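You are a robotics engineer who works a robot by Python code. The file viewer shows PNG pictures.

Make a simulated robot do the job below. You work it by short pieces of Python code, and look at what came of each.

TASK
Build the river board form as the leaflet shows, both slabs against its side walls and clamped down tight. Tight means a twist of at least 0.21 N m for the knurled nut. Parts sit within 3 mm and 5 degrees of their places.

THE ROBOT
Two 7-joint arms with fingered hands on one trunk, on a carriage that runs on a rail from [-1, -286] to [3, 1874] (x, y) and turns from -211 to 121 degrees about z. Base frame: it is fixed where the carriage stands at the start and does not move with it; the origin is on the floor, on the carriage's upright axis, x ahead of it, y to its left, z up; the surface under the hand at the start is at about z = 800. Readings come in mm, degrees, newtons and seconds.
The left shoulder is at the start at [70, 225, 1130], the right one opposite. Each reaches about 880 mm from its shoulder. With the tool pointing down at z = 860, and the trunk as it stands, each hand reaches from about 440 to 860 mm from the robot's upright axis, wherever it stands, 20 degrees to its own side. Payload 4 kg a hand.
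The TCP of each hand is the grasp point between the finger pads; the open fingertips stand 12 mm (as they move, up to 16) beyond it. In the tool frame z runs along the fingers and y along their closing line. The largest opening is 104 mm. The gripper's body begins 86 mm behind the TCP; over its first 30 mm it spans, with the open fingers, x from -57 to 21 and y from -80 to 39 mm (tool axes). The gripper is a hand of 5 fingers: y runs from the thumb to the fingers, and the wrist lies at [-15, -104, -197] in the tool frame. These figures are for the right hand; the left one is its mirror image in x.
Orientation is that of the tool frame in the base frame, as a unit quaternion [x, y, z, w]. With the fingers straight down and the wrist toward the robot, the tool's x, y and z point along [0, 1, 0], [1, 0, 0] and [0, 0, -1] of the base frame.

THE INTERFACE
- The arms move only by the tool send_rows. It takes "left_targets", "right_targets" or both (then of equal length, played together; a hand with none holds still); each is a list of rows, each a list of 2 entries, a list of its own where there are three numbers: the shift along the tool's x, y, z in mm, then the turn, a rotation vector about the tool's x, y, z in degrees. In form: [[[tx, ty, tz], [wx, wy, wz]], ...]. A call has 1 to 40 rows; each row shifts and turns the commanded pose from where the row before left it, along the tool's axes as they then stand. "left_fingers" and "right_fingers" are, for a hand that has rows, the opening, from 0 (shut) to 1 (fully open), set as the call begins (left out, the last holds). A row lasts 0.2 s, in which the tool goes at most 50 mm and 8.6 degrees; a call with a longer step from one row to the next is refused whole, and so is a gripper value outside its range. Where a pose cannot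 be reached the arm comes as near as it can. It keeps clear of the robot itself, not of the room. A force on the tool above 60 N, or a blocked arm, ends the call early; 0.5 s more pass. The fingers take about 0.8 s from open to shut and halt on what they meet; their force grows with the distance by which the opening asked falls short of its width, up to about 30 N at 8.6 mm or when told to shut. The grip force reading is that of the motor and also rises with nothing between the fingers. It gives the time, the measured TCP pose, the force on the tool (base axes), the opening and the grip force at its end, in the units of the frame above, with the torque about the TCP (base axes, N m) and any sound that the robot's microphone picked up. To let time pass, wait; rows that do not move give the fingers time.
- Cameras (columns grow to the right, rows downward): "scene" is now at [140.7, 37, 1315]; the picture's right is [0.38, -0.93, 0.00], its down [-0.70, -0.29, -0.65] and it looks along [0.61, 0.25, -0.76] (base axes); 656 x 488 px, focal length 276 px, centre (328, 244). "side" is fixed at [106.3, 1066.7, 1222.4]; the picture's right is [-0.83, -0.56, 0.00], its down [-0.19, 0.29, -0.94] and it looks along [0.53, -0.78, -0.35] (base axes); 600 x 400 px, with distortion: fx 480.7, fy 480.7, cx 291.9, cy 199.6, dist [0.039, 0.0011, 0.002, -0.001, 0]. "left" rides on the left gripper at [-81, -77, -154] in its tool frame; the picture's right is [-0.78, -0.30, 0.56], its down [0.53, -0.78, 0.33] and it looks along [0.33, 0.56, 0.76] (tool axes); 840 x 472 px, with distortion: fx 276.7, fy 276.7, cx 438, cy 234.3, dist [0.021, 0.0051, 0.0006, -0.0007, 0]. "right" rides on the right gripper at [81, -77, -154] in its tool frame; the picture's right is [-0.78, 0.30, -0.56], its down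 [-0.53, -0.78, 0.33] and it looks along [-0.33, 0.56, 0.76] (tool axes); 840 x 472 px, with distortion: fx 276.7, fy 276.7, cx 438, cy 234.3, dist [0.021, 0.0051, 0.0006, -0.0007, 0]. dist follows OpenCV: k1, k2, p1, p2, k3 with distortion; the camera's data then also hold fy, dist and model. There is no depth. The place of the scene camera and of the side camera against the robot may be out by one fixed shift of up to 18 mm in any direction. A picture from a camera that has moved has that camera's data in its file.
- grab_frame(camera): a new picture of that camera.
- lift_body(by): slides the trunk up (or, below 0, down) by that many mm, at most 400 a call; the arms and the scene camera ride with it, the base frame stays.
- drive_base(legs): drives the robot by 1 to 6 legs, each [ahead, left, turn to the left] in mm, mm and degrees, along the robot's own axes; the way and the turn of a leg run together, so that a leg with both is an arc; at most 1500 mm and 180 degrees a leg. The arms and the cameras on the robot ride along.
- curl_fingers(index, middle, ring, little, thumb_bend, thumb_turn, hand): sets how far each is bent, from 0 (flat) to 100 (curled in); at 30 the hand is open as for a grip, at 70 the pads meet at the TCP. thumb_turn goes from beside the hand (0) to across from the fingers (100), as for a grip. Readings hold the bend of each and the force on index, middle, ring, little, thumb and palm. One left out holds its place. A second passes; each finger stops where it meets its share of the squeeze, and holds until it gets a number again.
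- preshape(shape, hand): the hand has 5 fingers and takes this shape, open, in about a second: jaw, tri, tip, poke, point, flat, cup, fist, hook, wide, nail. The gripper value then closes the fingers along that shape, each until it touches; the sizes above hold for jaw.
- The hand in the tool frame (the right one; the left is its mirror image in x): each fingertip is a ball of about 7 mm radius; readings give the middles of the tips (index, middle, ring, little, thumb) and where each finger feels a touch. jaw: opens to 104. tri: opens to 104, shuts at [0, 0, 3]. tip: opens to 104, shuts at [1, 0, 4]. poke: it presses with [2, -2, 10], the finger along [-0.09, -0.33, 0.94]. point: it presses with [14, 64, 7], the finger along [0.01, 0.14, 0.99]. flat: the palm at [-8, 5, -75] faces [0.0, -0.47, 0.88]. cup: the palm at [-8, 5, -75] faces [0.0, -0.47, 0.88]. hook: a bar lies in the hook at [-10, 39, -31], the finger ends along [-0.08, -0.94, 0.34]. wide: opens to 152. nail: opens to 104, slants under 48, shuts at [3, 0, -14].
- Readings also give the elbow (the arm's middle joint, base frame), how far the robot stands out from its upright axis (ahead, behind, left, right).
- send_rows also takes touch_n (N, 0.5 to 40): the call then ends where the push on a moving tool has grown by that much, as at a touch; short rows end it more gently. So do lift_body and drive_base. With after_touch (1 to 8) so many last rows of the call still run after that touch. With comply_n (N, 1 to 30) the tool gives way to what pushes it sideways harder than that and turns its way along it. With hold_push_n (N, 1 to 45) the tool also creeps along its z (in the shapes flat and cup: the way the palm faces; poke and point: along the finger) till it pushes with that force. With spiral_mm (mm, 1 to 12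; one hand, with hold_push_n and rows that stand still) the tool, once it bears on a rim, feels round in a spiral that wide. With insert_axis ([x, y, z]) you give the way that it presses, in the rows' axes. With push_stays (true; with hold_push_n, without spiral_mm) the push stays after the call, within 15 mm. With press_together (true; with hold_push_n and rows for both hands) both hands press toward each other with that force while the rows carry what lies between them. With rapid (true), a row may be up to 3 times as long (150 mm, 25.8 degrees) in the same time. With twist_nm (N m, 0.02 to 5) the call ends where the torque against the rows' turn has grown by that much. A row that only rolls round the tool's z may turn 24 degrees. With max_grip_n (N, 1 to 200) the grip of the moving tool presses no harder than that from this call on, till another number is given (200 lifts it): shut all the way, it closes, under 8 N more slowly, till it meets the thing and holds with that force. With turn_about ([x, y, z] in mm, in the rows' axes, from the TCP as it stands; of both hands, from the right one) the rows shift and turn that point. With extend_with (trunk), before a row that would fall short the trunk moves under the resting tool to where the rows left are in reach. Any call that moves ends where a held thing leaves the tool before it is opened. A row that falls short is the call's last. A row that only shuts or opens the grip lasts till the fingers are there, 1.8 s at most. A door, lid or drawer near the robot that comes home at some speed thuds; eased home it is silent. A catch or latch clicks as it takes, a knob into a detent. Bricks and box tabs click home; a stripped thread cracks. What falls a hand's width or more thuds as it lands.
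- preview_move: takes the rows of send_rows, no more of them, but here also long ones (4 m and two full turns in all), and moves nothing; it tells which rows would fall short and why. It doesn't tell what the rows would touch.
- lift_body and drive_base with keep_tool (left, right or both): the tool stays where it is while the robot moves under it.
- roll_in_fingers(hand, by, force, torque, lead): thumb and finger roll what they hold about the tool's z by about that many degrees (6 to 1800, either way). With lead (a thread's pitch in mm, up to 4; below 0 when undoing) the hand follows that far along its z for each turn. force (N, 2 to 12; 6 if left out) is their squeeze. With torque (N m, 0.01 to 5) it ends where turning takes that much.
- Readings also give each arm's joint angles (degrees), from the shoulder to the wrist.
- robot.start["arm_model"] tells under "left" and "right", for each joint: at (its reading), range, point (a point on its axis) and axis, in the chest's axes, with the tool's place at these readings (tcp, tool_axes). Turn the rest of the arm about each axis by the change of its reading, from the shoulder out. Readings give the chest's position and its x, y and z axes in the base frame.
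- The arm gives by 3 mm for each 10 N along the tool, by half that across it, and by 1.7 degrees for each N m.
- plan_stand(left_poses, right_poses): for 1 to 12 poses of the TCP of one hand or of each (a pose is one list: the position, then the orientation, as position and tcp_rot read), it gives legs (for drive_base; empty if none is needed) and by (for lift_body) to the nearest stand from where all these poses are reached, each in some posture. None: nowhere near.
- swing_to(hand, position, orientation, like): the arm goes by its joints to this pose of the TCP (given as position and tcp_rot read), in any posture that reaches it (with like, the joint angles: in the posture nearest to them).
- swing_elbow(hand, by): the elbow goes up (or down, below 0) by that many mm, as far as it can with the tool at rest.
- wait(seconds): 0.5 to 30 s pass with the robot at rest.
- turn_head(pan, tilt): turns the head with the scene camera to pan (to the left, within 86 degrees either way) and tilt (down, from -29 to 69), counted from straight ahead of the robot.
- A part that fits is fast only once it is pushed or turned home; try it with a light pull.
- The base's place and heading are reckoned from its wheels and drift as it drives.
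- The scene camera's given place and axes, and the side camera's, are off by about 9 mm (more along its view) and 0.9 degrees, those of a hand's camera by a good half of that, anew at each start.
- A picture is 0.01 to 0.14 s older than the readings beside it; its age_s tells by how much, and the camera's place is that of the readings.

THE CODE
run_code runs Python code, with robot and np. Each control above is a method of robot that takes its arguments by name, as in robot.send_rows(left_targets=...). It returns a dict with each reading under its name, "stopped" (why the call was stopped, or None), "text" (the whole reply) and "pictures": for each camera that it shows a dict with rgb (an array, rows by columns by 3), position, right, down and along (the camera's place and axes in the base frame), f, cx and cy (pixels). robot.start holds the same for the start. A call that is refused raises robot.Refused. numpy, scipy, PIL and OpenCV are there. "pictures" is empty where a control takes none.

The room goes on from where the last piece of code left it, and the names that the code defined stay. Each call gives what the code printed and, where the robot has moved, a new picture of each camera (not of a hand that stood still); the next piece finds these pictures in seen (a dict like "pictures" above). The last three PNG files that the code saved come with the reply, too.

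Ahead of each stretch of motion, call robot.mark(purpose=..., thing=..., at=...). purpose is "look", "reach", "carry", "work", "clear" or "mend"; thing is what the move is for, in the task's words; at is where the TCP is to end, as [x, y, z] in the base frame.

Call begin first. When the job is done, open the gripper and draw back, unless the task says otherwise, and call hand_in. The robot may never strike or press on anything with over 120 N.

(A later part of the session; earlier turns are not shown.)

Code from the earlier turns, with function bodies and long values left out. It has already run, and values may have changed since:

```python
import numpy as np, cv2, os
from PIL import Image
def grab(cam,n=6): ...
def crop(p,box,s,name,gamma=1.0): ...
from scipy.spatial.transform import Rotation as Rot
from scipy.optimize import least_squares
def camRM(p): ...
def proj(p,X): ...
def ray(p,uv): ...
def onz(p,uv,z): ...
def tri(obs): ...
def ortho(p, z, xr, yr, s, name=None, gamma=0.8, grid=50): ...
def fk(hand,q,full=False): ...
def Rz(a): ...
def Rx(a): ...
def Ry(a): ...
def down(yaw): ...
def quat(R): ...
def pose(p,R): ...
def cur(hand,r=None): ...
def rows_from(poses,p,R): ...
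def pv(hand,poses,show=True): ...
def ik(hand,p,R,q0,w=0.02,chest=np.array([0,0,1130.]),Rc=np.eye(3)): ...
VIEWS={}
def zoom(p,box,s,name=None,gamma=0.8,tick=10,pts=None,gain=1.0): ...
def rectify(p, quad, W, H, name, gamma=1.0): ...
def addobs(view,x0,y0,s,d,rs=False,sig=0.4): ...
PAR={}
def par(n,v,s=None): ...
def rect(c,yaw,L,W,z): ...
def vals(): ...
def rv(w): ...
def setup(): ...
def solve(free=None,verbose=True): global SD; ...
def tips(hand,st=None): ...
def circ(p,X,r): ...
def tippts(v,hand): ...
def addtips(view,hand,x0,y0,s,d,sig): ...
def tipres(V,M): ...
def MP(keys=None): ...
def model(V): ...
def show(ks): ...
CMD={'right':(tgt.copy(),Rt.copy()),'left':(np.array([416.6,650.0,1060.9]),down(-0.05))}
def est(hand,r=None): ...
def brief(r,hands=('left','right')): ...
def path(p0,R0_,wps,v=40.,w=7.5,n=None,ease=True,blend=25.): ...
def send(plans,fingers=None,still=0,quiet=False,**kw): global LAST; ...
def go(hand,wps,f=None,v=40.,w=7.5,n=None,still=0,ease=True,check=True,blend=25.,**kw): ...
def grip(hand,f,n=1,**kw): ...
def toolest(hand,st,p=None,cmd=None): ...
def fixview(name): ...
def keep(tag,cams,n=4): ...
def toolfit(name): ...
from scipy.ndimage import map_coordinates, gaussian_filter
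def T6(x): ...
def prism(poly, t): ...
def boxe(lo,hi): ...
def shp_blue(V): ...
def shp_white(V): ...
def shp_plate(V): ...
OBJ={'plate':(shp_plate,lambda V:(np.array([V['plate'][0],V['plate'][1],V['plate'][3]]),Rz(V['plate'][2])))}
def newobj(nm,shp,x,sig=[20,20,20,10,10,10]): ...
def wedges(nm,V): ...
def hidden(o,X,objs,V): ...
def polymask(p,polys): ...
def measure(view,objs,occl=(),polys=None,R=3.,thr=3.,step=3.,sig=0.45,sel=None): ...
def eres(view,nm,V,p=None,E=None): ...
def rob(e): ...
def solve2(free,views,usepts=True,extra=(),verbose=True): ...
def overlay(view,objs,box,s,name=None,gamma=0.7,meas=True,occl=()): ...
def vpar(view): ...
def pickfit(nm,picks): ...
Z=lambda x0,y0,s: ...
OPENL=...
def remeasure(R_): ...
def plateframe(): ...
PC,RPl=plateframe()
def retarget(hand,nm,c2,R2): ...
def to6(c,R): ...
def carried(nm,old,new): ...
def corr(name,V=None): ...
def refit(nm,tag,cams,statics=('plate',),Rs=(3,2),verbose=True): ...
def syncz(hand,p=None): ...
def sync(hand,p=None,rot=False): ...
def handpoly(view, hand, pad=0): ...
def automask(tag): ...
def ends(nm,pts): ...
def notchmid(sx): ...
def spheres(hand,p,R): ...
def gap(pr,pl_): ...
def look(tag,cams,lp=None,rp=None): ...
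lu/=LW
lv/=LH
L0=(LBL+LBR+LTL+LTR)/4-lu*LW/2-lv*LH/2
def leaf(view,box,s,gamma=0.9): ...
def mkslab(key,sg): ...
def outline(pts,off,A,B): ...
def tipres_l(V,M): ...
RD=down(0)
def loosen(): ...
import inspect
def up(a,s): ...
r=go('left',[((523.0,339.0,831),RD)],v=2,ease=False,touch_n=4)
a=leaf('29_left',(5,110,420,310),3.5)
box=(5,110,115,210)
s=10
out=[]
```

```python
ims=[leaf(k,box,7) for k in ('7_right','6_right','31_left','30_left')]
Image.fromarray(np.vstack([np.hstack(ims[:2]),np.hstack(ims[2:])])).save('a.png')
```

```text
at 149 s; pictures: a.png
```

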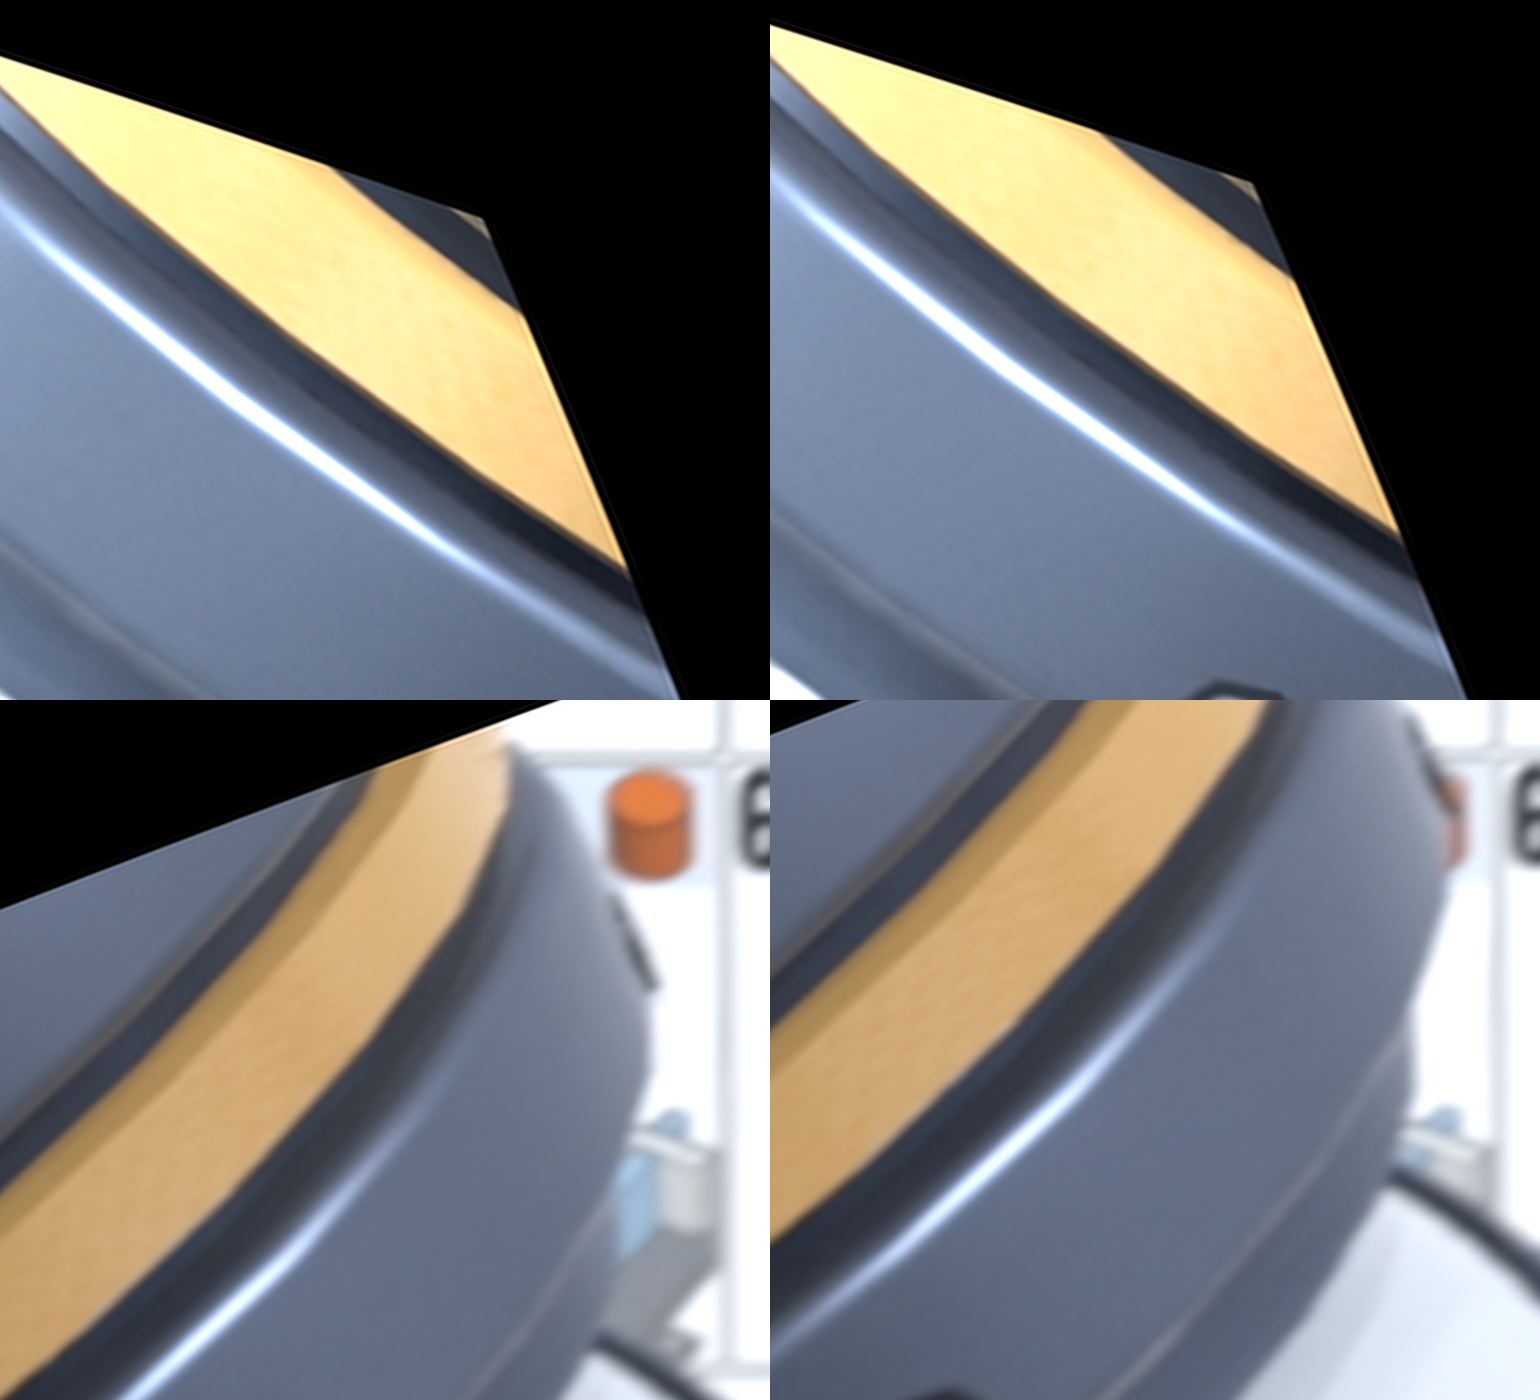

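```python
robot.mark(purpose='clear',thing='dark slab',at=[545,350,905])
go('left',[((534,339.5,834),RD),((538,340,862),RD)],v=14,blend=6,quiet=True)
robot.mark(purpose='reach',thing='spacer',at=[752.5,604.2,880])
go('left',[((550,355,900),RD),((690,540,905),down(-20)),((752.5,604.2,880),down(-30))],v=42)
LAST=robot.preshape(shape='tip',hand='left')
for k in ('stopped','time_s','left_position','left_bend','left_width','left_fingertips'): print(k,LAST[k])
look('38',('right','scene','left','side'))
```

```text
t 152.6 stopped: None | chest [0.9, 252.9, 1128.9]
left pos [750.  604.7 880. ] fk [750.59 604.78 878.89] cmd [752.5 604.2 880. ] rot err [-0.06  0.1   0.16] 
   F [0.3, 0.5, 0.5] T [0.0, 0.01, -0.02] w 135.8 grip 0.1 ff [0.1, 0.0, 0.0, 0.1, 0.0, 0.1] q [71.2, 34.6, -50.5, 43.0, 77.2, -64.7, -31.9]
   left joints allow a turn about the tool's z of : [10.0, -110.0]
stopped None
time_s 153.5
left_position [750.0, 604.9, 879.6]
left_bend [30.0, 92.0, 92.0, 92.0, 34.0, 91.0]
left_width 98.2
left_fingertips [[-0.3, 59.3, 2.7], [9.4, -4.1, -44.6], [25.3, -8.3, -50.3], [36.5, -8.6, -55.5], [-10.0, -60.1, 0.8]]
at 154 s; pictures: scene, left, side
```

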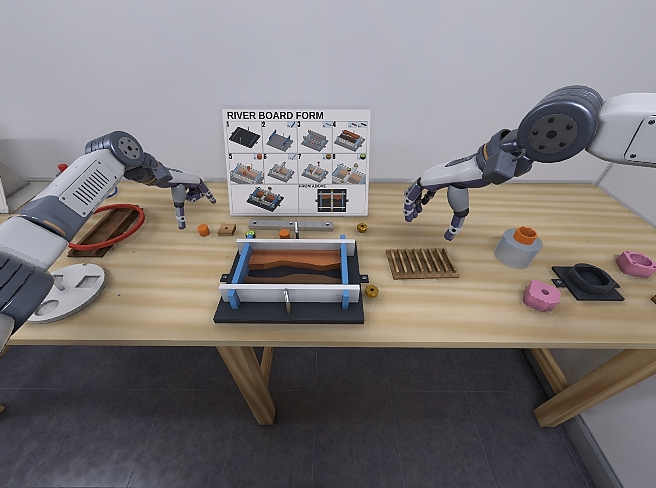

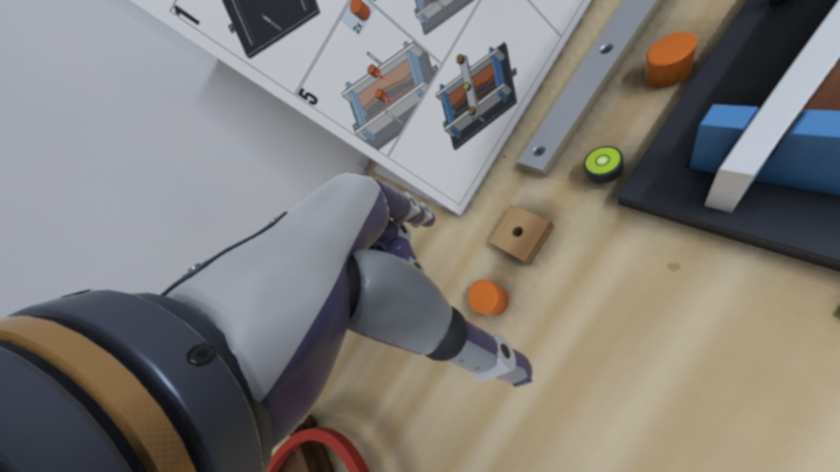

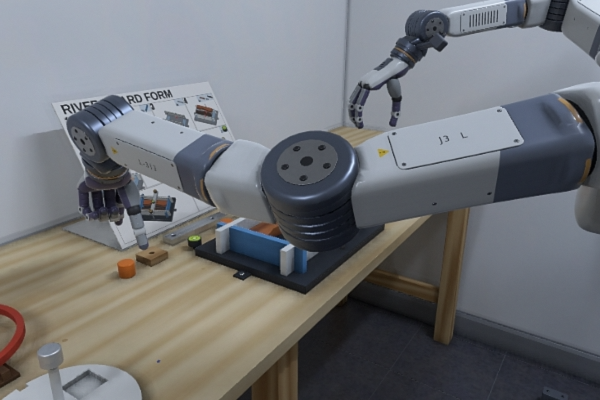

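```python
x=PAR['o_d35'][0].copy(); x[0]-=16.3; x[5]=89.9
newobj('sd',OBJ['d35'][0],x)
VIEWS['38_left']['polys']=[OPENL]
refit(['sd','sr','wn','wf','bl','br'],'38',('right','scene','side'),statics=('plate',),Rs=(2,1.5))
overlay('38_right',['sd','sr','wn','wf','bl','br'],(170,0,440,260),4.5,'a.png',meas=False,occl=('plate',))
overlay('38_scene',['sd','sr','wn','wf','bl','br'],(205,215,385,330),7,'b.png',meas=False,occl=('plate',))
```

```text
38_right/sd n28 med0.08 | 38_right/sr n88 med0.09 | 38_right/wn n192 med0.12 | 38_right/wf n114 med0.11 | 38_right/bl n78 med0.05 | 38_right/br n80 med0.14 | 38_right/plate n195 med0.17 | 38_scene/sd n5 med0.16 | 38_scene/sr n35 med0.09 | 38_scene/wn n113 med0.14 | 38_scene/wf n65 med0.17 | 38_scene/bl n28 med0.06 | 38_scene/br n11 med0.19 | 38_scene/plate n135 med0.17 | 38_side/wn n10 med0.40 | 38_side/wf n14 med0.19 | 38_side/bl n7 med0.31
o_sd [520.61 332.39 834.71   0.     0.02  89.65] +- [1.15 2.28 3.13 3.15 0.92 0.4 ]
o_sr [651.39 333.04 834.36  -0.27   0.06  89.88] +- [0.3  0.54 0.28 0.19 0.1  0.19]
o_wn [514.34 333.48 860.14  -0.19  -0.14 -90.21] +- [0.27 0.35 0.42 0.19 0.2  0.09]
o_wf [656.53 333.07 859.86  -2.42   0.05  89.77] +- [0.42 0.41 0.48 0.8  0.21 0.19]
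o_bl [586.44 449.56 859.18  -0.03   0.01  -0.18] +- [0.41 0.4  0.36 0.75 0.1  0.22]
o_br [584.98 217.08 859.78  -0.14   0.02  -0.12] +- [0.38 0.26 0.44 0.91 0.1  0.16]
v_38_right [-0.16 -0.53 -0.02 -0.01 -0.03 -0.02] +- [0.38 0.3  0.41 0.05 0.05 0.04]
v_38_scene [ 0.16 -0.15  0.1  -0.   -0.   -0.01] +- [0.36 0.36 0.49 0.03 0.03 0.03]
sd in plate frame [-65.4   -1.18  20.21   0.     0.02  89.82]
sr in plate frame [65.38 -0.15 19.87 -0.27  0.06 90.05]
wn in plate frame [-71.67  -0.11  45.65  -0.19  -0.14 -90.05]
wf in plate frame [70.52 -0.11 45.37 -2.42  0.05 89.94]
bl in plate frame [  0.09 116.18  44.69  -0.03   0.01  -0.02]
br in plate frame [  -0.69 -116.31   45.29   -0.14    0.02    0.05]
at 154 s; pictures: a.png, b.png
```

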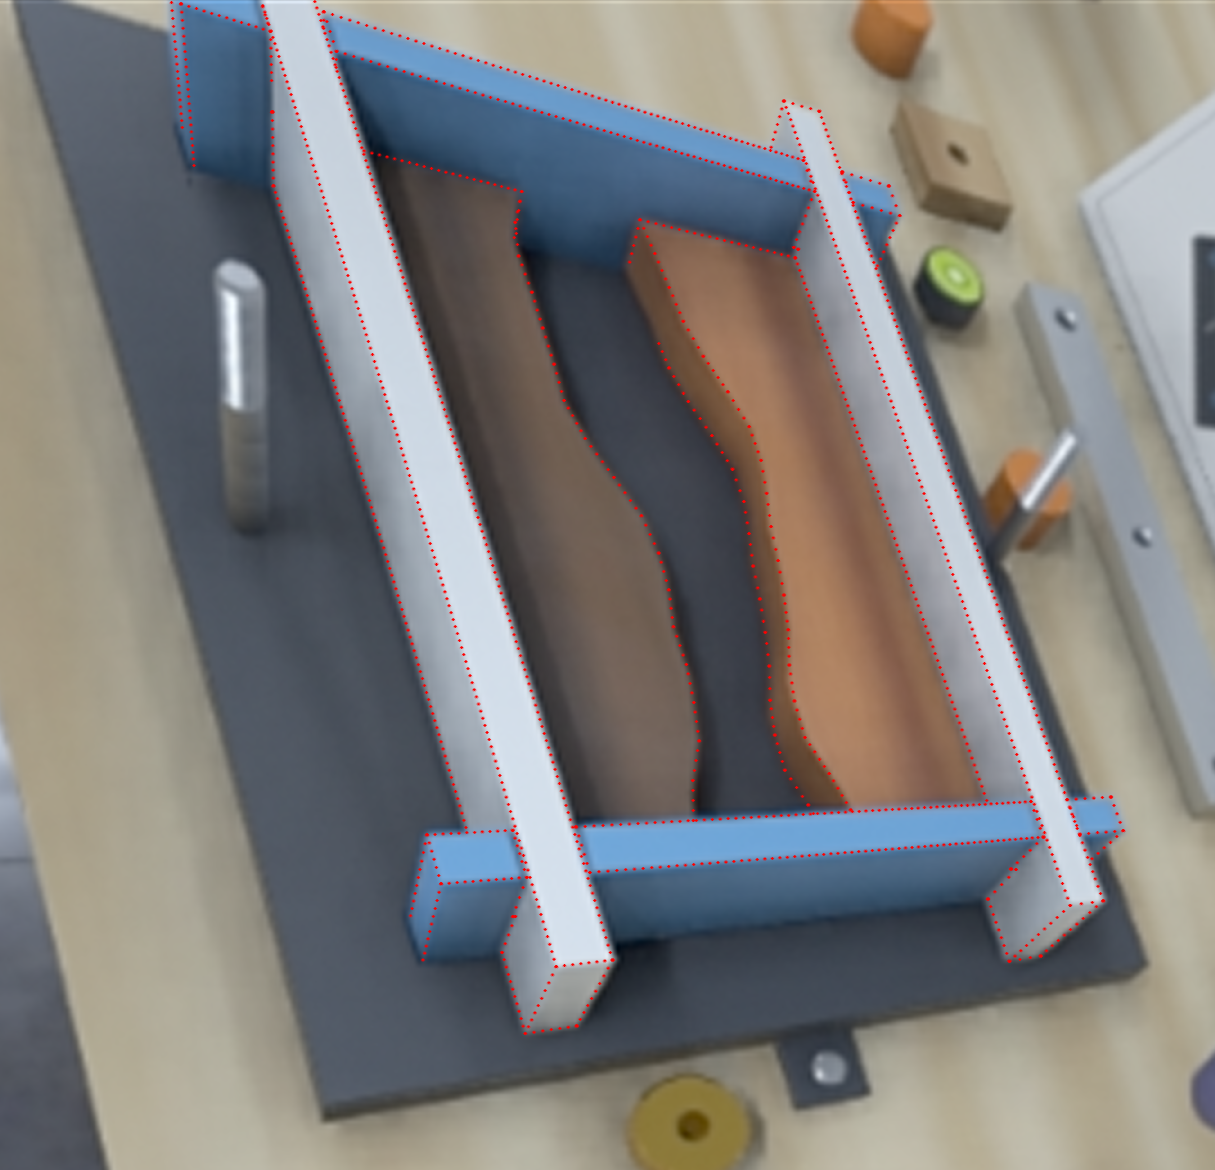

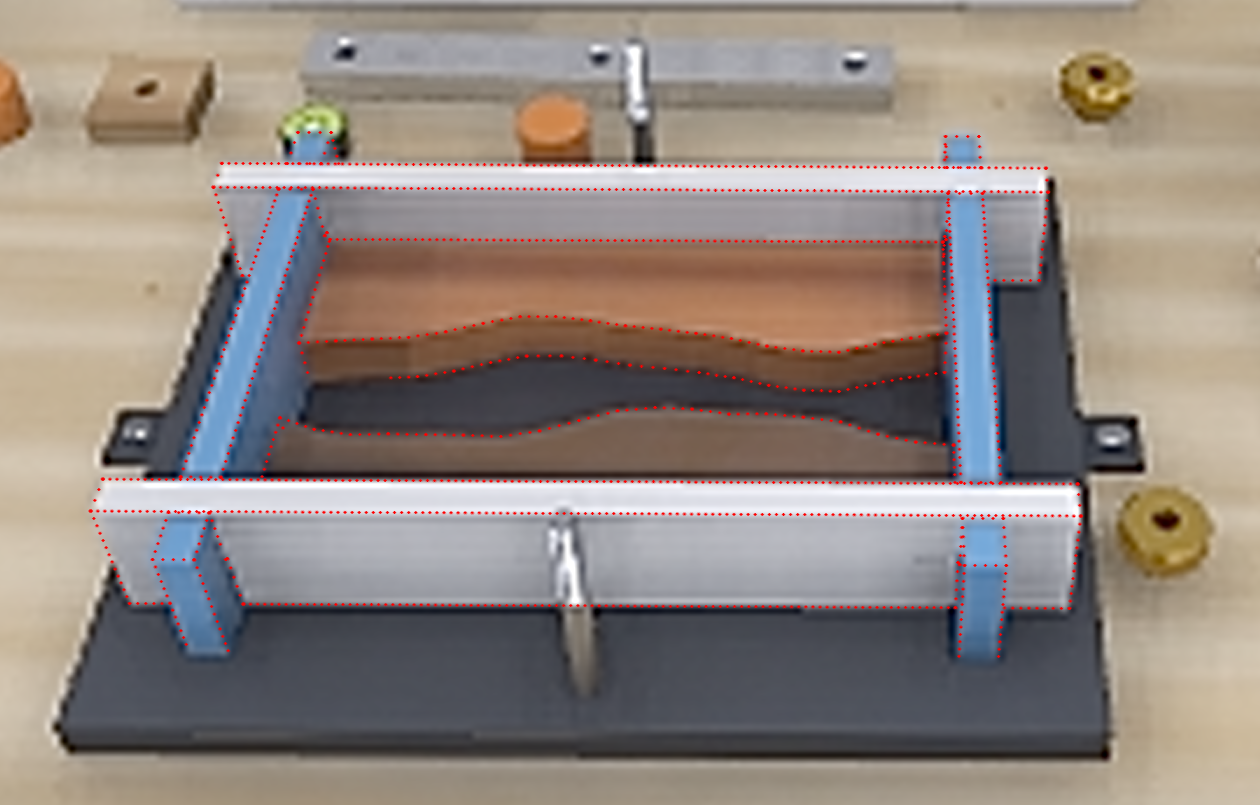

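```python
def cylsamp(cam,c,R,cyls,th=np.arange(0,360,10.)):
    """edge samples of stacked cylinders (r,ztop,zbot): returns list of (id,point,tangent,visible)"""
    o=(np.array(cam)-c)@R; az=np.arctan2(o[1],o[0]); d=np.hypot(o[0],o[1]); X=[];T=[];vis=[]
    for r,zt,zb in cyls:
        al=np.arccos(min(r/max(d,1e-6),1))
        for z,top in((zt,1),(zb,0)):
            a=np.radians(th); P=np.c_[r*np.cos(a),r*np.sin(a),np.full(len(a),z)]; X.append(P); T.append(np.c_[-np.sin(a),np.cos(a),0*a])
            front=np.cos(a-az)>np.cos(al)+0.1
            vis.append(np.ones(len(a),bool) if ((o[2]>z) if top else (o[2]<z)) else front)
        for s in(1,-1):
            zz=np.linspace(zt,zb,8)[1:-1]; X.append(np.c_[np.full(6,r*np.cos(az+s*al)),np.full(6,r*np.sin(az+s*al)),zz]); T.append(np.tile([0,0,1.],(6,1))); vis.append(np.full(6,d>r))
    X=np.vstack(X);T=np.vstack(T);vis=np.concatenate(vis)
    # self occlusion
    for r,zt,zb in cyls:
        dd=o-X; dd/=np.linalg.norm(dd,axis=1)[:,None]
        Q=X[:,None,:]+dd[:,None,:]*np.arange(0.5,60,0.5)[None,:,None]
        vis&=~((np.hypot(Q[...,0],Q[...,1])<r-0.3)&(Q[...,2]<zt-0.3)&(Q[...,2]>zb+0.3)).any(1)
    return X@R.T+c,T@R.T,vis
def cylfit(x0,sig,cylf,views,occl=('plate','wn','wf','bl','br'),Rs=(3,2,1.5),name=None,masks={},s=9,half=34,thr=4,prior=None):
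    x0=np.array(x0,float); x=x0.copy(); sig=np.array(sig,float); V=vals(); C={v:corr(v) for v in views}; pr0=x0 if prior is None else np.array(prior,float)
    def pose(x): return x[:3],Rot.from_rotvec(np.radians([x[3],x[4],0])).as_matrix()
    for R_ in Rs:
        M={}
        for v in views:
            p=C[v]; H,W=p['rgb'].shape[:2]; img=gaussian_filter(p['rgb'].astype(float),(0.5,0.5,0)); mask=polymask(p,masks.get(v,[]))
            X,T,vis=cylsamp(p['position'],*pose(x),cylf(x)); 
            if occl: vis&=~hidden(p['position'],X,list(occl),V)
            uv=proj(p,X); dd=proj(p,X+0.05*T)-uv; dd/=np.linalg.norm(dd,axis=1)[:,None]+1e-12; offs=np.arange(-R_-1,R_+1.01,0.25); l=[]
            for i in np.where(vis)[0]:
                u=uv[i]; d=dd[i]; nn=np.array([-d[1],d[0]])
                if not(5<u[0]<W-6 and 5<u[1]<H-6) or mask[int(round(u[1])),int(round(u[0]))]: continue
                g=u+offs[:,None,None]*nn+np.array([-.7,0,.7])[None,:,None]*d
                pr=np.stack([map_coordinates(img[...,c],[g[...,1],g[...,0]],order=1).mean(1) for c in range(3)],-1)
                gr=np.linalg.norm(pr[4:]-pr[:-4],axis=1); o=offs[2:-2]; gr=np.convolve(gr,[.25,.5,.25],'same')
                pk=[j for j in range(2,len(gr)-2) if gr[j]>=gr[j-1] and gr[j]>gr[j+1] and gr[j]>thr]
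                if not pk: continue
                j=max(pk,key=lambda j:np.sqrt(gr[j])*np.exp(-0.5*(o[j]/(0.6*R_))**2)); off=o[j]+0.125*(gr[j-1]-gr[j+1])/(gr[j-1]-2*gr[j]+gr[j+1])
                l.append((i,*(u+off*nn),*nn,0.5*(1+6/gr[j])))
            M[v]=np.array(l).reshape(-1,6)
        def rr(x,v):
            m=M[v]; X,_,_=cylsamp(C[v]['position'],*pose(x),cylf(x)); return ((proj(C[v],X[m[:,0].astype(int)])-m[:,1:3])*m[:,3:5]).sum(1)
        def f(x): return np.concatenate([0.6*rob(rr(x,v)/M[v][:,5]) for v in views if len(M[v])]+[(x-pr0)/sig])
        so=least_squares(f,x,max_nfev=15,x_scale='jac'); x=so.x
    sd=np.sqrt(np.diag(np.linalg.pinv(so.jac.T@so.jac)))
    print('fit',x.round(2),'+-',sd.round(2),' | '.join('%s n%d med%.2f'%(v,len(M[v]),np.median(np.abs(rr(x,v)))) for v in views if len(M[v])))
    if name:
        ims=[]
        for v in views:
            p=C[v]; X,T,vis=cylsamp(p['position'],*pose(x),cylf(x)); u=proj(p,X).mean(0); b=(u[0]-half,u[1]-half,u[0]+half+1e-3,u[1]+half+1e-3)
            a=zoom(p,b,s,None,0.75,pts=proj(p,X[vis])); cv2.putText(a,v,(4,16),0,0.5,(255,255,0),1); ims.append(a)
        while len(ims)%2 and len(ims)>1: ims.append(ims[0]*0)
        Image.fromarray(np.vstack([np.hstack(ims[i:i+2]) for i in range(0,len(ims),2)])).save(name)
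    return x
def statfit(tag,cams,objs=('plate','wn','wf','bl','br')):
    for c in cams:
        v=tag+'_'+c
        if c=='side': VIEWS[v]['same']='0_side'; continue
        if c=='scene': par('v_'+v,np.zeros(6),[.5,.5,.7,.04,.04,.04])
        else: vpar(v)
        for R_ in(3,2):
            try: measure(v,list(objs),R=R_); solve2(['v_'+v],[v],verbose=R_==2)
            except Exception as e: print(v,'no statics',e); break
        print(v,PAR['v_'+v][0])
statfit('38',('left',))
SPF=lambda x:[(x[5],0,-(x[2]-800.2))]
xB=cylfit([752.5,604.2,824,0,0,13],[5,5,5,.01,.01,3],SPF,['38_left','38_right','38_scene','38_side'],name='a.png',half=25,s=10)
xA=cylfit([731.6,372.4,824,0,0,13],[5,5,5,.01,.01,3],SPF,['38_left','38_right','38_scene','38_side'],name='b.png',half=35,s=8)
```

```text
38_left/plate n382 med0.23 | 38_left/wf n126 med0.41 | 38_left/bl n93 med0.44
38_left [-0.12 -0.55 -1.45  0.03 -0.04 -0.05]
fit [752.62 604.52 823.33  -0.    -0.    13.69] +- [0.2  0.15 0.32 0.01 0.01 0.11] 38_left n64 med0.21 | 38_right n31 med0.20 | 38_scene n65 med0.14 | 38_side n63 med0.25
fit [730.04 373.59 823.3    0.    -0.    13.79] +- [0.15 0.2  0.24 0.01 0.01 0.11] 38_left n63 med0.19 | 38_right n54 med0.19 | 38_scene n48 med0.23 | 38_side n18 med0.68
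at 154 s; pictures: a.png, b.png
```

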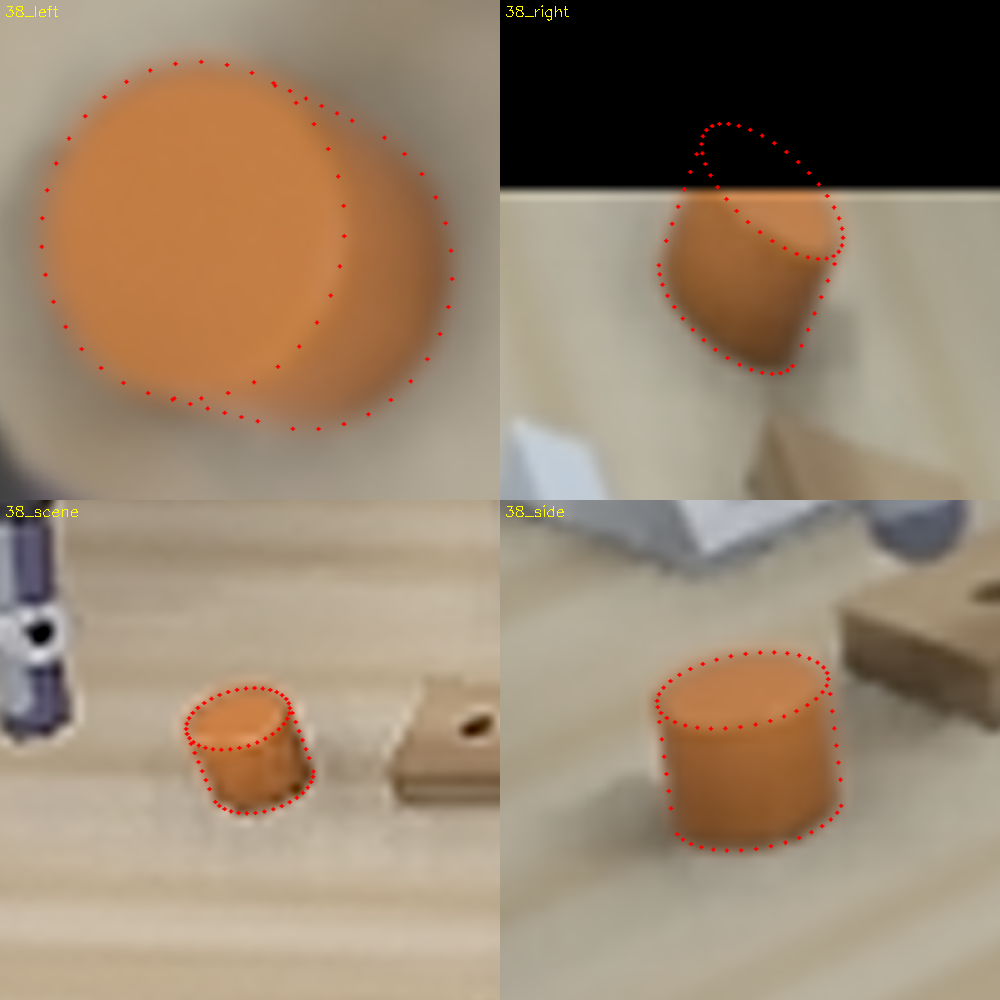

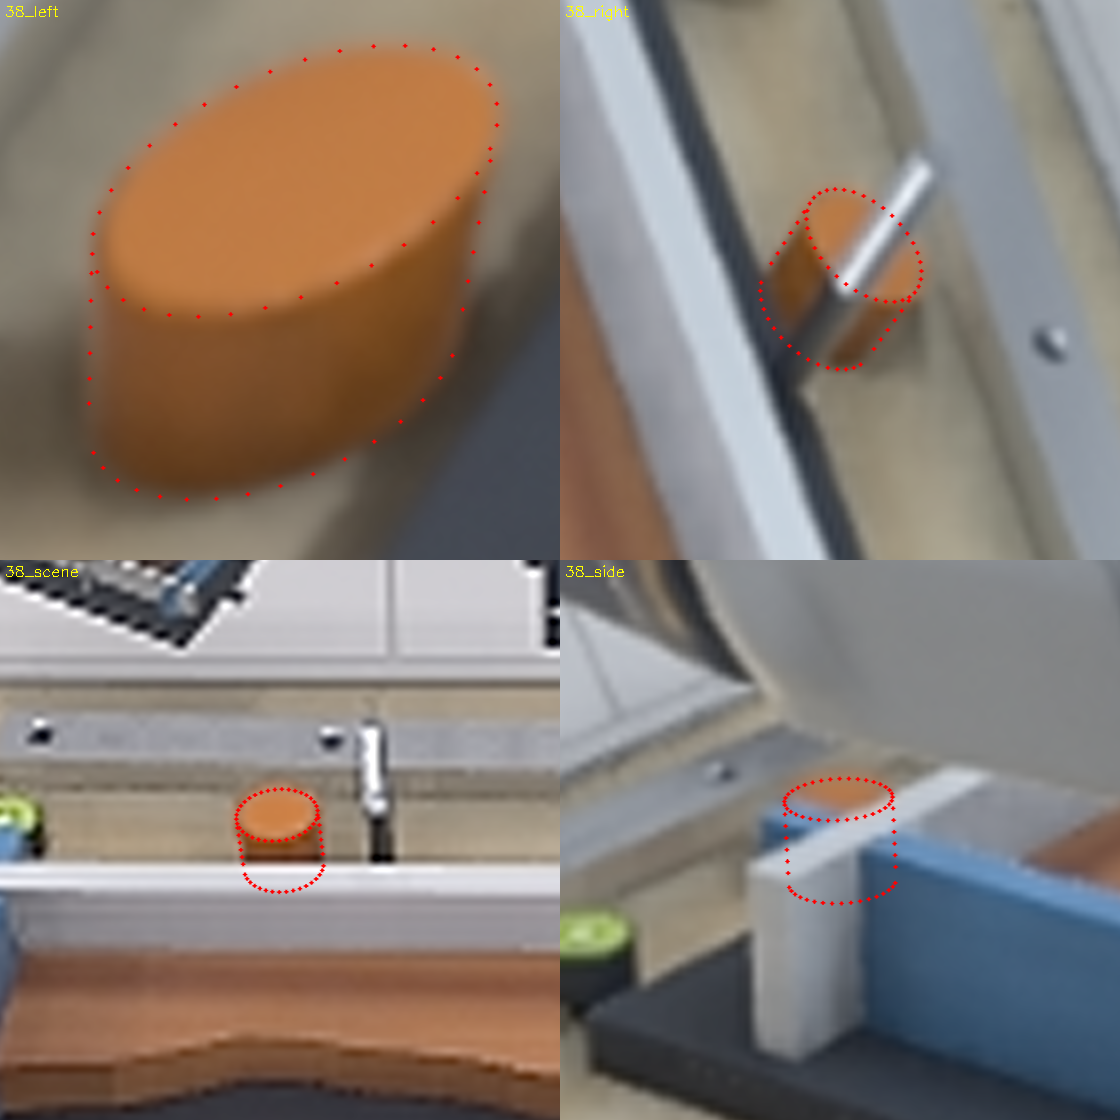

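```python
print(toolest('left',LAST,corr('38_left')))
RB=down(-30)
go('left',[((753.3,604.3,842),RB)],f=46/104,v=12)
print(LAST['left_fingertips'],LAST['left_bend'])
go('left',[((753.3,604.3,820),RB)],v=8,touch_n=4)
print(LAST['left_fingertips'],LAST['left_bend']); print(tips('left')[[0,4]], tips('left')[[0,4]].mean(0))
look('39',('left','side','scene'))
zoom(VIEWS['39_left'],(330,150,580,400),4,'a.png')
```

```text
(array([750.86, 604.13, 879.87]), array([[ 0.5 ,  0.87,  0.  ],
       [ 0.87, -0.5 ,  0.  ],
       [ 0.  , -0.  , -1.  ]]), [array([750. , 604.9, 879.6]), array([750.9 , 603.16, 880.75]), array([751.67, 604.34, 879.27])])
t 155.1 stopped: None | chest [1.1, 252.8, 1128.9]
left pos [752.6 604.3 841.5] fk [752.86 604.43 841.68] cmd [753.3 604.3 842. ] rot err [0.04 0.16 0.16] 
   F [-0.9, -0.5, -0.7] T [0.02, 0.01, 0.01] w 41.5 grip 0.1 ff [0.0, 0.2, 0.0, 0.1, 0.0, 0.1] q [68.6, 32.8, -49.7, 39.5, 77.3, -61.4, -35.2]
   left joints allow a turn about the tool's z of : [10.0, -110.0]
[[-1.4, 23.9, 3.0], [9.0, -3.9, -48.0], [25.2, -7.4, -56.0], [36.2, -7.6, -63.4], [-0.1, -27.0, 3.1]] [57.0, 94.0, 96.0, 97.0, 54.0, 100.0]
t 156.5 stopped: None | chest [1.1, 252.9, 1128.9]
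left pos [752.9 604.2 820.4] fk [752.89 603.6  819.23] cmd [753.3 604.3 820. ] rot err [0.04 0.16 0.16] 
   F [-0.3, -0.3, -0.4] T [0.0, -0.03, 0.0] w 46.9 grip 0.0 ff [0.1, 0.0, 0.1, 0.0, 0.1, 0.1] q [67.1, 31.6, -49.1, 37.2, 77.5, -59.5, -37.2]
   left joints allow a turn about the tool's z of : [10.0, -110.0]
[[0.3, 29.9, 3.9], [9.7, -4.2, -46.9], [25.0, -7.2, -55.4], [37.2, -8.2, -61.9], [-0.4, -30.3, 3.8]] [52.0, 93.0, 95.0, 96.0, 52.0, 100.0]
[[778.97 589.58 816.42]
 [726.41 618.93 816.68]] [752.69 604.26 816.55]
at 156 s; pictures: scene, left, side, a.png
```

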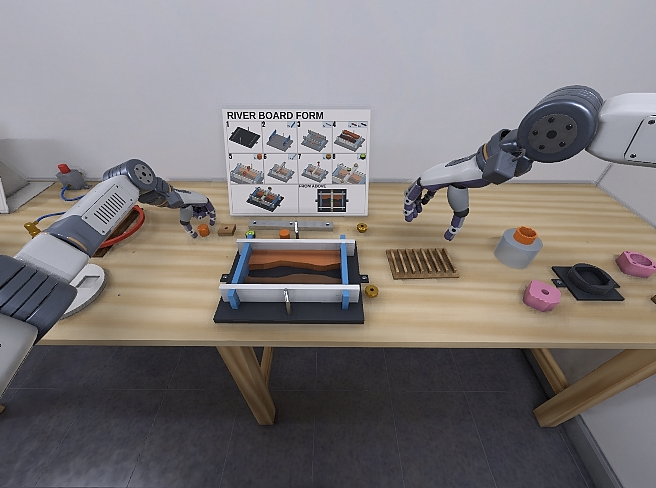

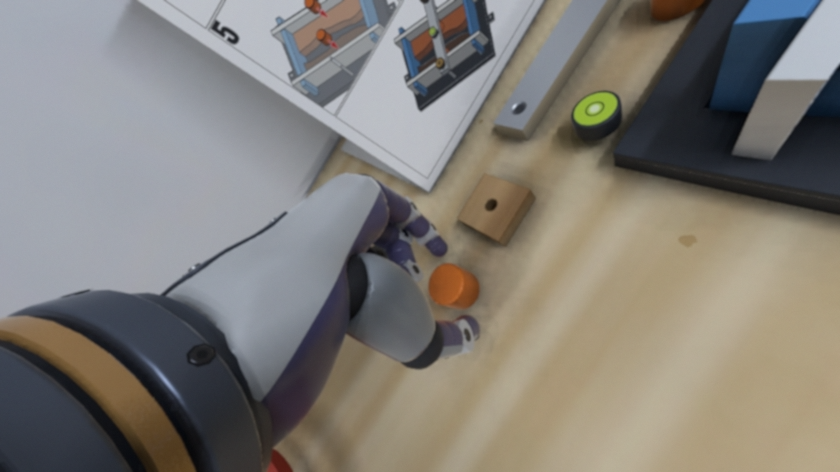

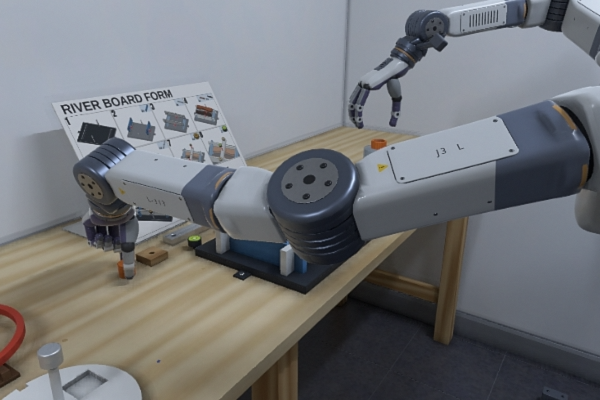

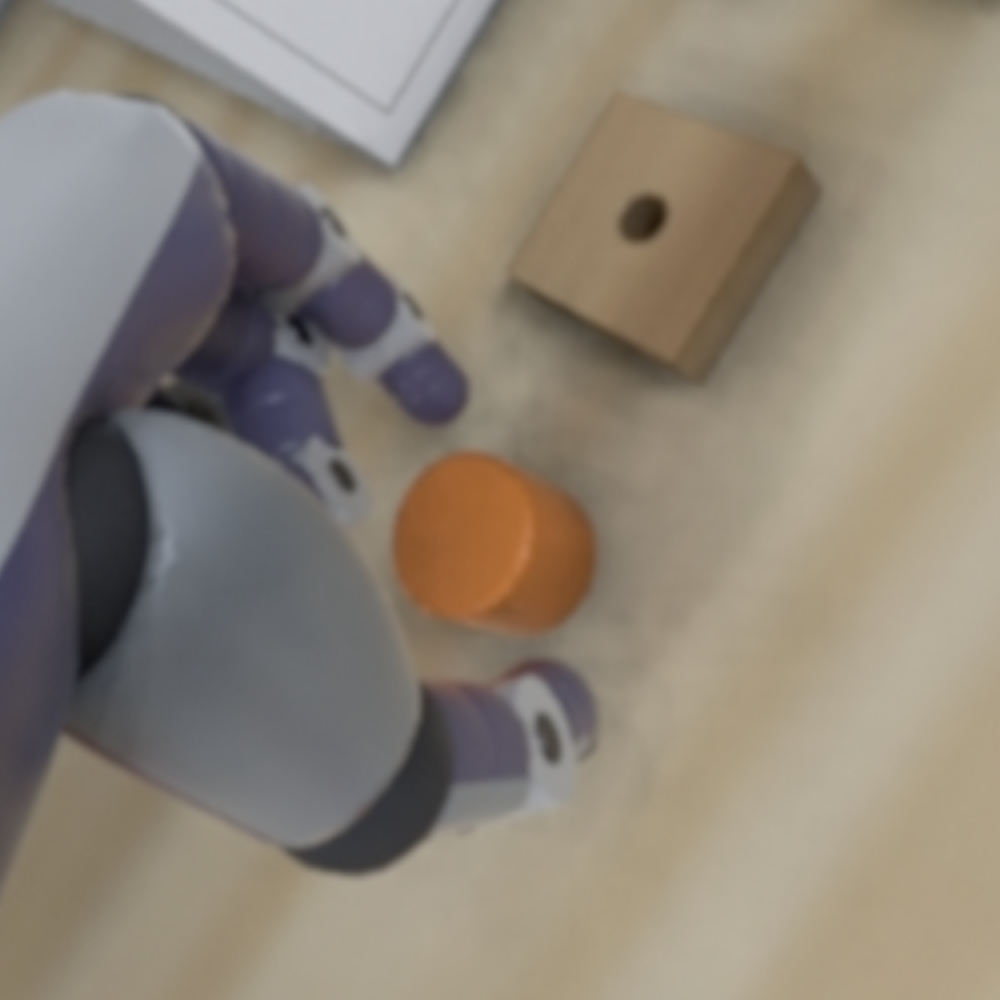

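```python
r=grip('left',0,5,max_grip_n=10); print(r['left_fingertips'])
TN=PC+RPl@np.array([-44.4,0,0]); TF=PC+RPl@np.array([44.4,0,0]); print(TN,TF)
RN=down(-90)
robot.mark(purpose='carry',thing='spacer',at=[TN[0],TN[1],854])
old=(CMD['left'][0].copy(),CMD['left'][1])
r=go('left',[((752,603,850),RB),((715,555,902),down(-40)),((TN[0]+12,TN[1]+10,902),down(-86)),((TN[0]+2,TN[1],872),RN)],v=38)
print(r['left_fingertips'])
look('40',('left','right','side','scene'))
```

```text
t 159.2 stopped: None | chest [1.1, 252.9, 1128.9]
left pos [752.8 604.3 820.3] fk [752.83 604.33 819.71] cmd [753.3 604.3 820. ] rot err [0.04 0.16 0.16] 
   F [-0.4, -0.7, 0.8] T [0.01, -0.02, -0.01] w 24.3 grip 9.8 ff [9.2, 0.1, 0.0, 0.0, 9.1, 0.0] q [67.1, 31.7, -49.1, 37.3, 77.5, -59.5, -37.2]
   left_mean force : [0.04, -0.05, 0.19]
   left_touch : [[-0.4, 14.0, 4.0], None, None, None, [0.7, -13.6, 3.6]]
   right_mean force : [0.06, 0.13, -0.03]
   left joints allow a turn about the tool's z of : [10.0, -110.0]
[[-0.5, 18.3, 4.0], [8.9, -3.0, -58.1], [25.2, -6.6, -64.4], [37.1, -5.6, -69.9], [-0.6, -18.6, 3.5]]
[541.61 333.51 814.5 ] [630.41 333.25 814.5 ]
t 162.3 stopped: None | chest [0.4, 252.4, 1127.1]
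left pos [543.4 333.7 871.8] fk [542.64 333.01 871.83] cmd [543.61 333.51 872.  ] rot err [-0.    0.11 -0.11] 
   F [-0.2, 0.3, -0.7] T [-0.01, -0.01, 0.01] w 24.3 grip 9.7 ff [9.0, 0.0, 0.0, 0.0, 8.9, 0.0] q [60.8, 33.5, -56.6, 90.6, 90.4, -77.7, -42.8]
   left_touch : [[0.4, 14.1, 3.8], None, None, None, [-0.1, -14.2, 3.2]]
   left joints allow a turn about the tool's z of : [140.0, -190.0]
[[-0.5, 18.3, 4.0], [9.0, -1.7, -58.7], [24.8, -5.4, -64.8], [37.5, -5.0, -71.7], [-0.6, -18.6, 3.5]]
at 162 s; pictures: scene, left, side
```

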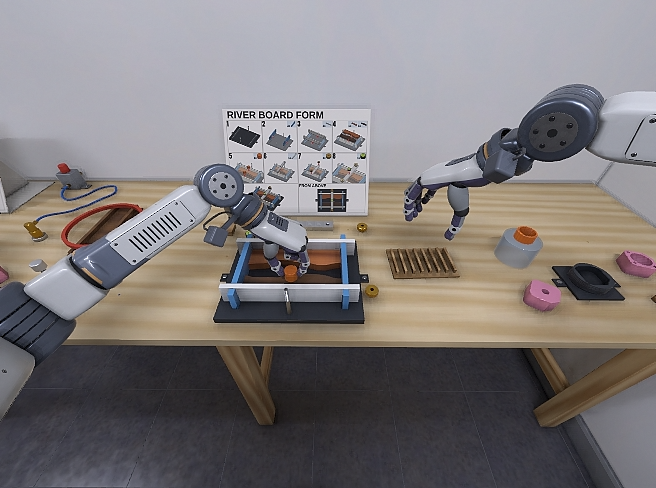

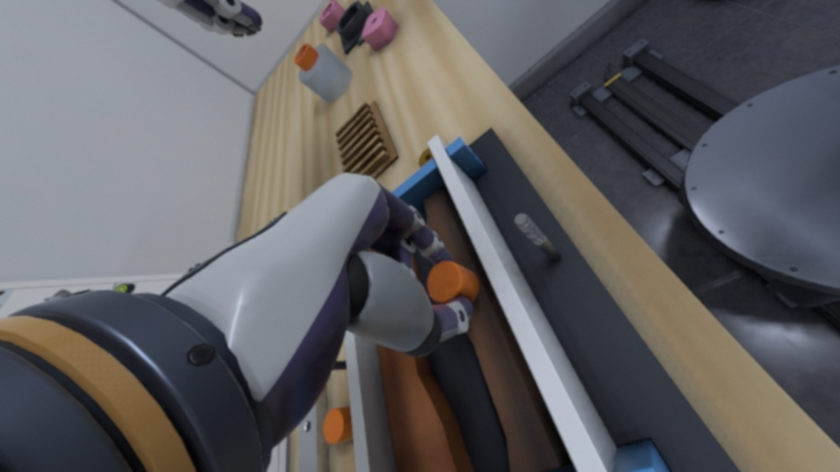

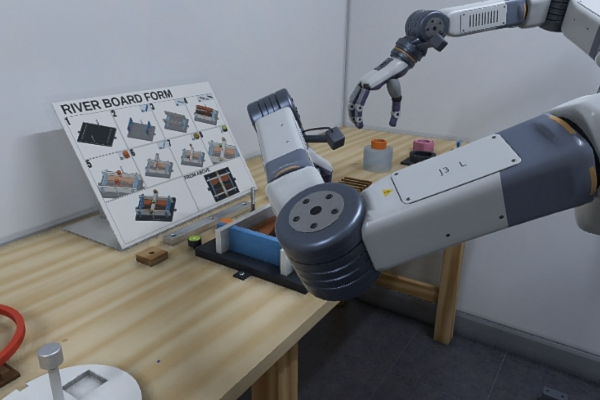

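```python
statfit('40',('left','right','scene'))
SPH=lambda x:[(13.75,0,-23.6)]
x=cylfit([543,333.5,875.5,0,0],[4,4,4,8,8],SPH,['40_left','40_right','40_scene'],name='a.png',half=36,s=7)
print(RPl.T@(x[:3]-PC))
```

```text
40_left/plate n191 med0.17 | 40_left/wn n374 med0.39 | 40_left/wf n94 med0.16 | 40_left/bl n7 med0.27 | 40_left/br n36 med0.07
40_left [-0.15 -0.53  0.66 -0.05  0.03  0.15]
40_right/plate n192 med0.19 | 40_right/wn n191 med0.12 | 40_right/wf n113 med0.09 | 40_right/bl n18 med0.03 | 40_right/br n83 med0.11
40_right [-0.16 -0.24  0.19 -0.01 -0.02  0.  ]
40_scene/plate n138 med0.19 | 40_scene/wn n112 med0.20 | 40_scene/wf n39 med0.28 | 40_scene/bl n28 med0.07 | 40_scene/br n11 med0.17
40_scene [ 0.22 -0.14  0.43 -0.02 -0.01  0.01]
fit [543.61 332.2  877.13   0.64  -0.89] +- [0.19 0.17 0.25 0.92 0.79] 40_left n56 med0.27 | 40_right n48 med0.30 | 40_scene n64 med0.20
[-42.39  -1.3   62.63]
at 162 s; pictures: a.png
```

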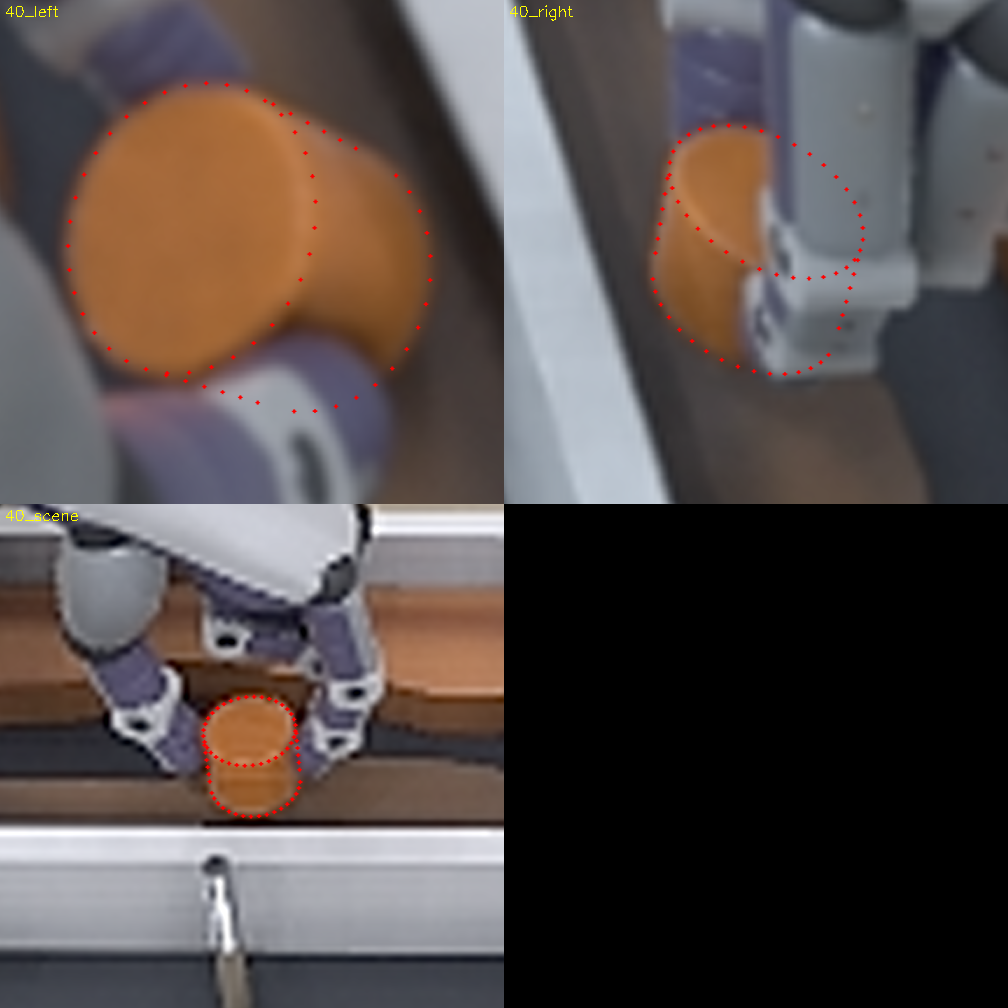

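```python
TN=PC+RPl@np.array([-44.2,0,0]); TF=PC+RPl@np.array([44.0,0,0])
p=CMD['left'][0]+np.r_[TN[:2]-x[:2],0]
go('left',[((p[0],p[1],858),RN)],v=7,quiet=True)
r=go('left',[((p[0],p[1],849),RN)],v=2,ease=False,touch_n=2)
syncz('left')
look('41',('left','right','scene'))
statfit('41',('left','right','scene'))
x=cylfit([TN[0],TN[1],858,0,0],[4,4,4,8,8],SPH,['41_left','41_right','41_scene'],name='a.png',half=36,s=7)
print(RPl.T@(x[:3]-PC))
```

```text
t 164.9 stopped: stopped in row 5 (left hand): the force on the tool changed by as much as was asked; the commanded pose now lies on the row's line, as far along as the tool got | chest [0.4, 252.5, 1127.0]
left pos [541.6 333.7 853. ] fk [540.91 334.12 853.72] cmd [541.81 334.82 849.  ] rot err [-0.    0.11 -0.  ] 
   F [-0.6, 0.1, 0.5] T [-0.04, -0.01, -0.01] w 24.2 grip 9.9 ff [9.4, 0.0, 0.0, 0.0, 9.3, 0.1] q [58.9, 33.7, -56.9, 90.5, 89.4, -76.3, -44.0]
   left_touch : [[0.1, 14.1, 3.0], None, None, None, [-1.1, -14.0, 3.3]]
   left joints allow a turn about the tool's z of : [140.0, -120.0]
   stopped in row 5 (left hand) : the force on the tool changed by as much as was asked; the commanded pose now lies on the row's line, as far along as the tool got
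41_left/plate n197 med0.22 | 41_left/wn n404 med0.39 | 41_left/wf n86 med0.23 | 41_left/bl n7 med0.29 | 41_left/br n36 med0.04
41_left [0.6  0.29 0.7  0.01 0.08 0.05]
41_right/plate n187 med0.18 | 41_right/wn n192 med0.12 | 41_right/wf n107 med0.08 | 41_right/bl n15 med0.08 | 41_right/br n83 med0.13
41_right [-0.11 -0.4   0.17 -0.01 -0.01 -0.01]
41_scene/plate n136 med0.20 | 41_scene/wn n109 med0.19 | 41_scene/wf n35 med0.30 | 41_scene/bl n18 med0.04 | 41_scene/br n11 med0.20
41_scene [ 0.22 -0.2   0.46 -0.02 -0.01  0.01]
fit [541.75 333.65 859.35   0.09  -0.35] +- [0.17 0.17 0.26 0.98 0.83] 41_left n52 med0.28 | 41_right n51 med0.39 | 41_scene n49 med0.22
[-44.26   0.14  44.85]
at 165 s; pictures: scene, left, side, a.png
```

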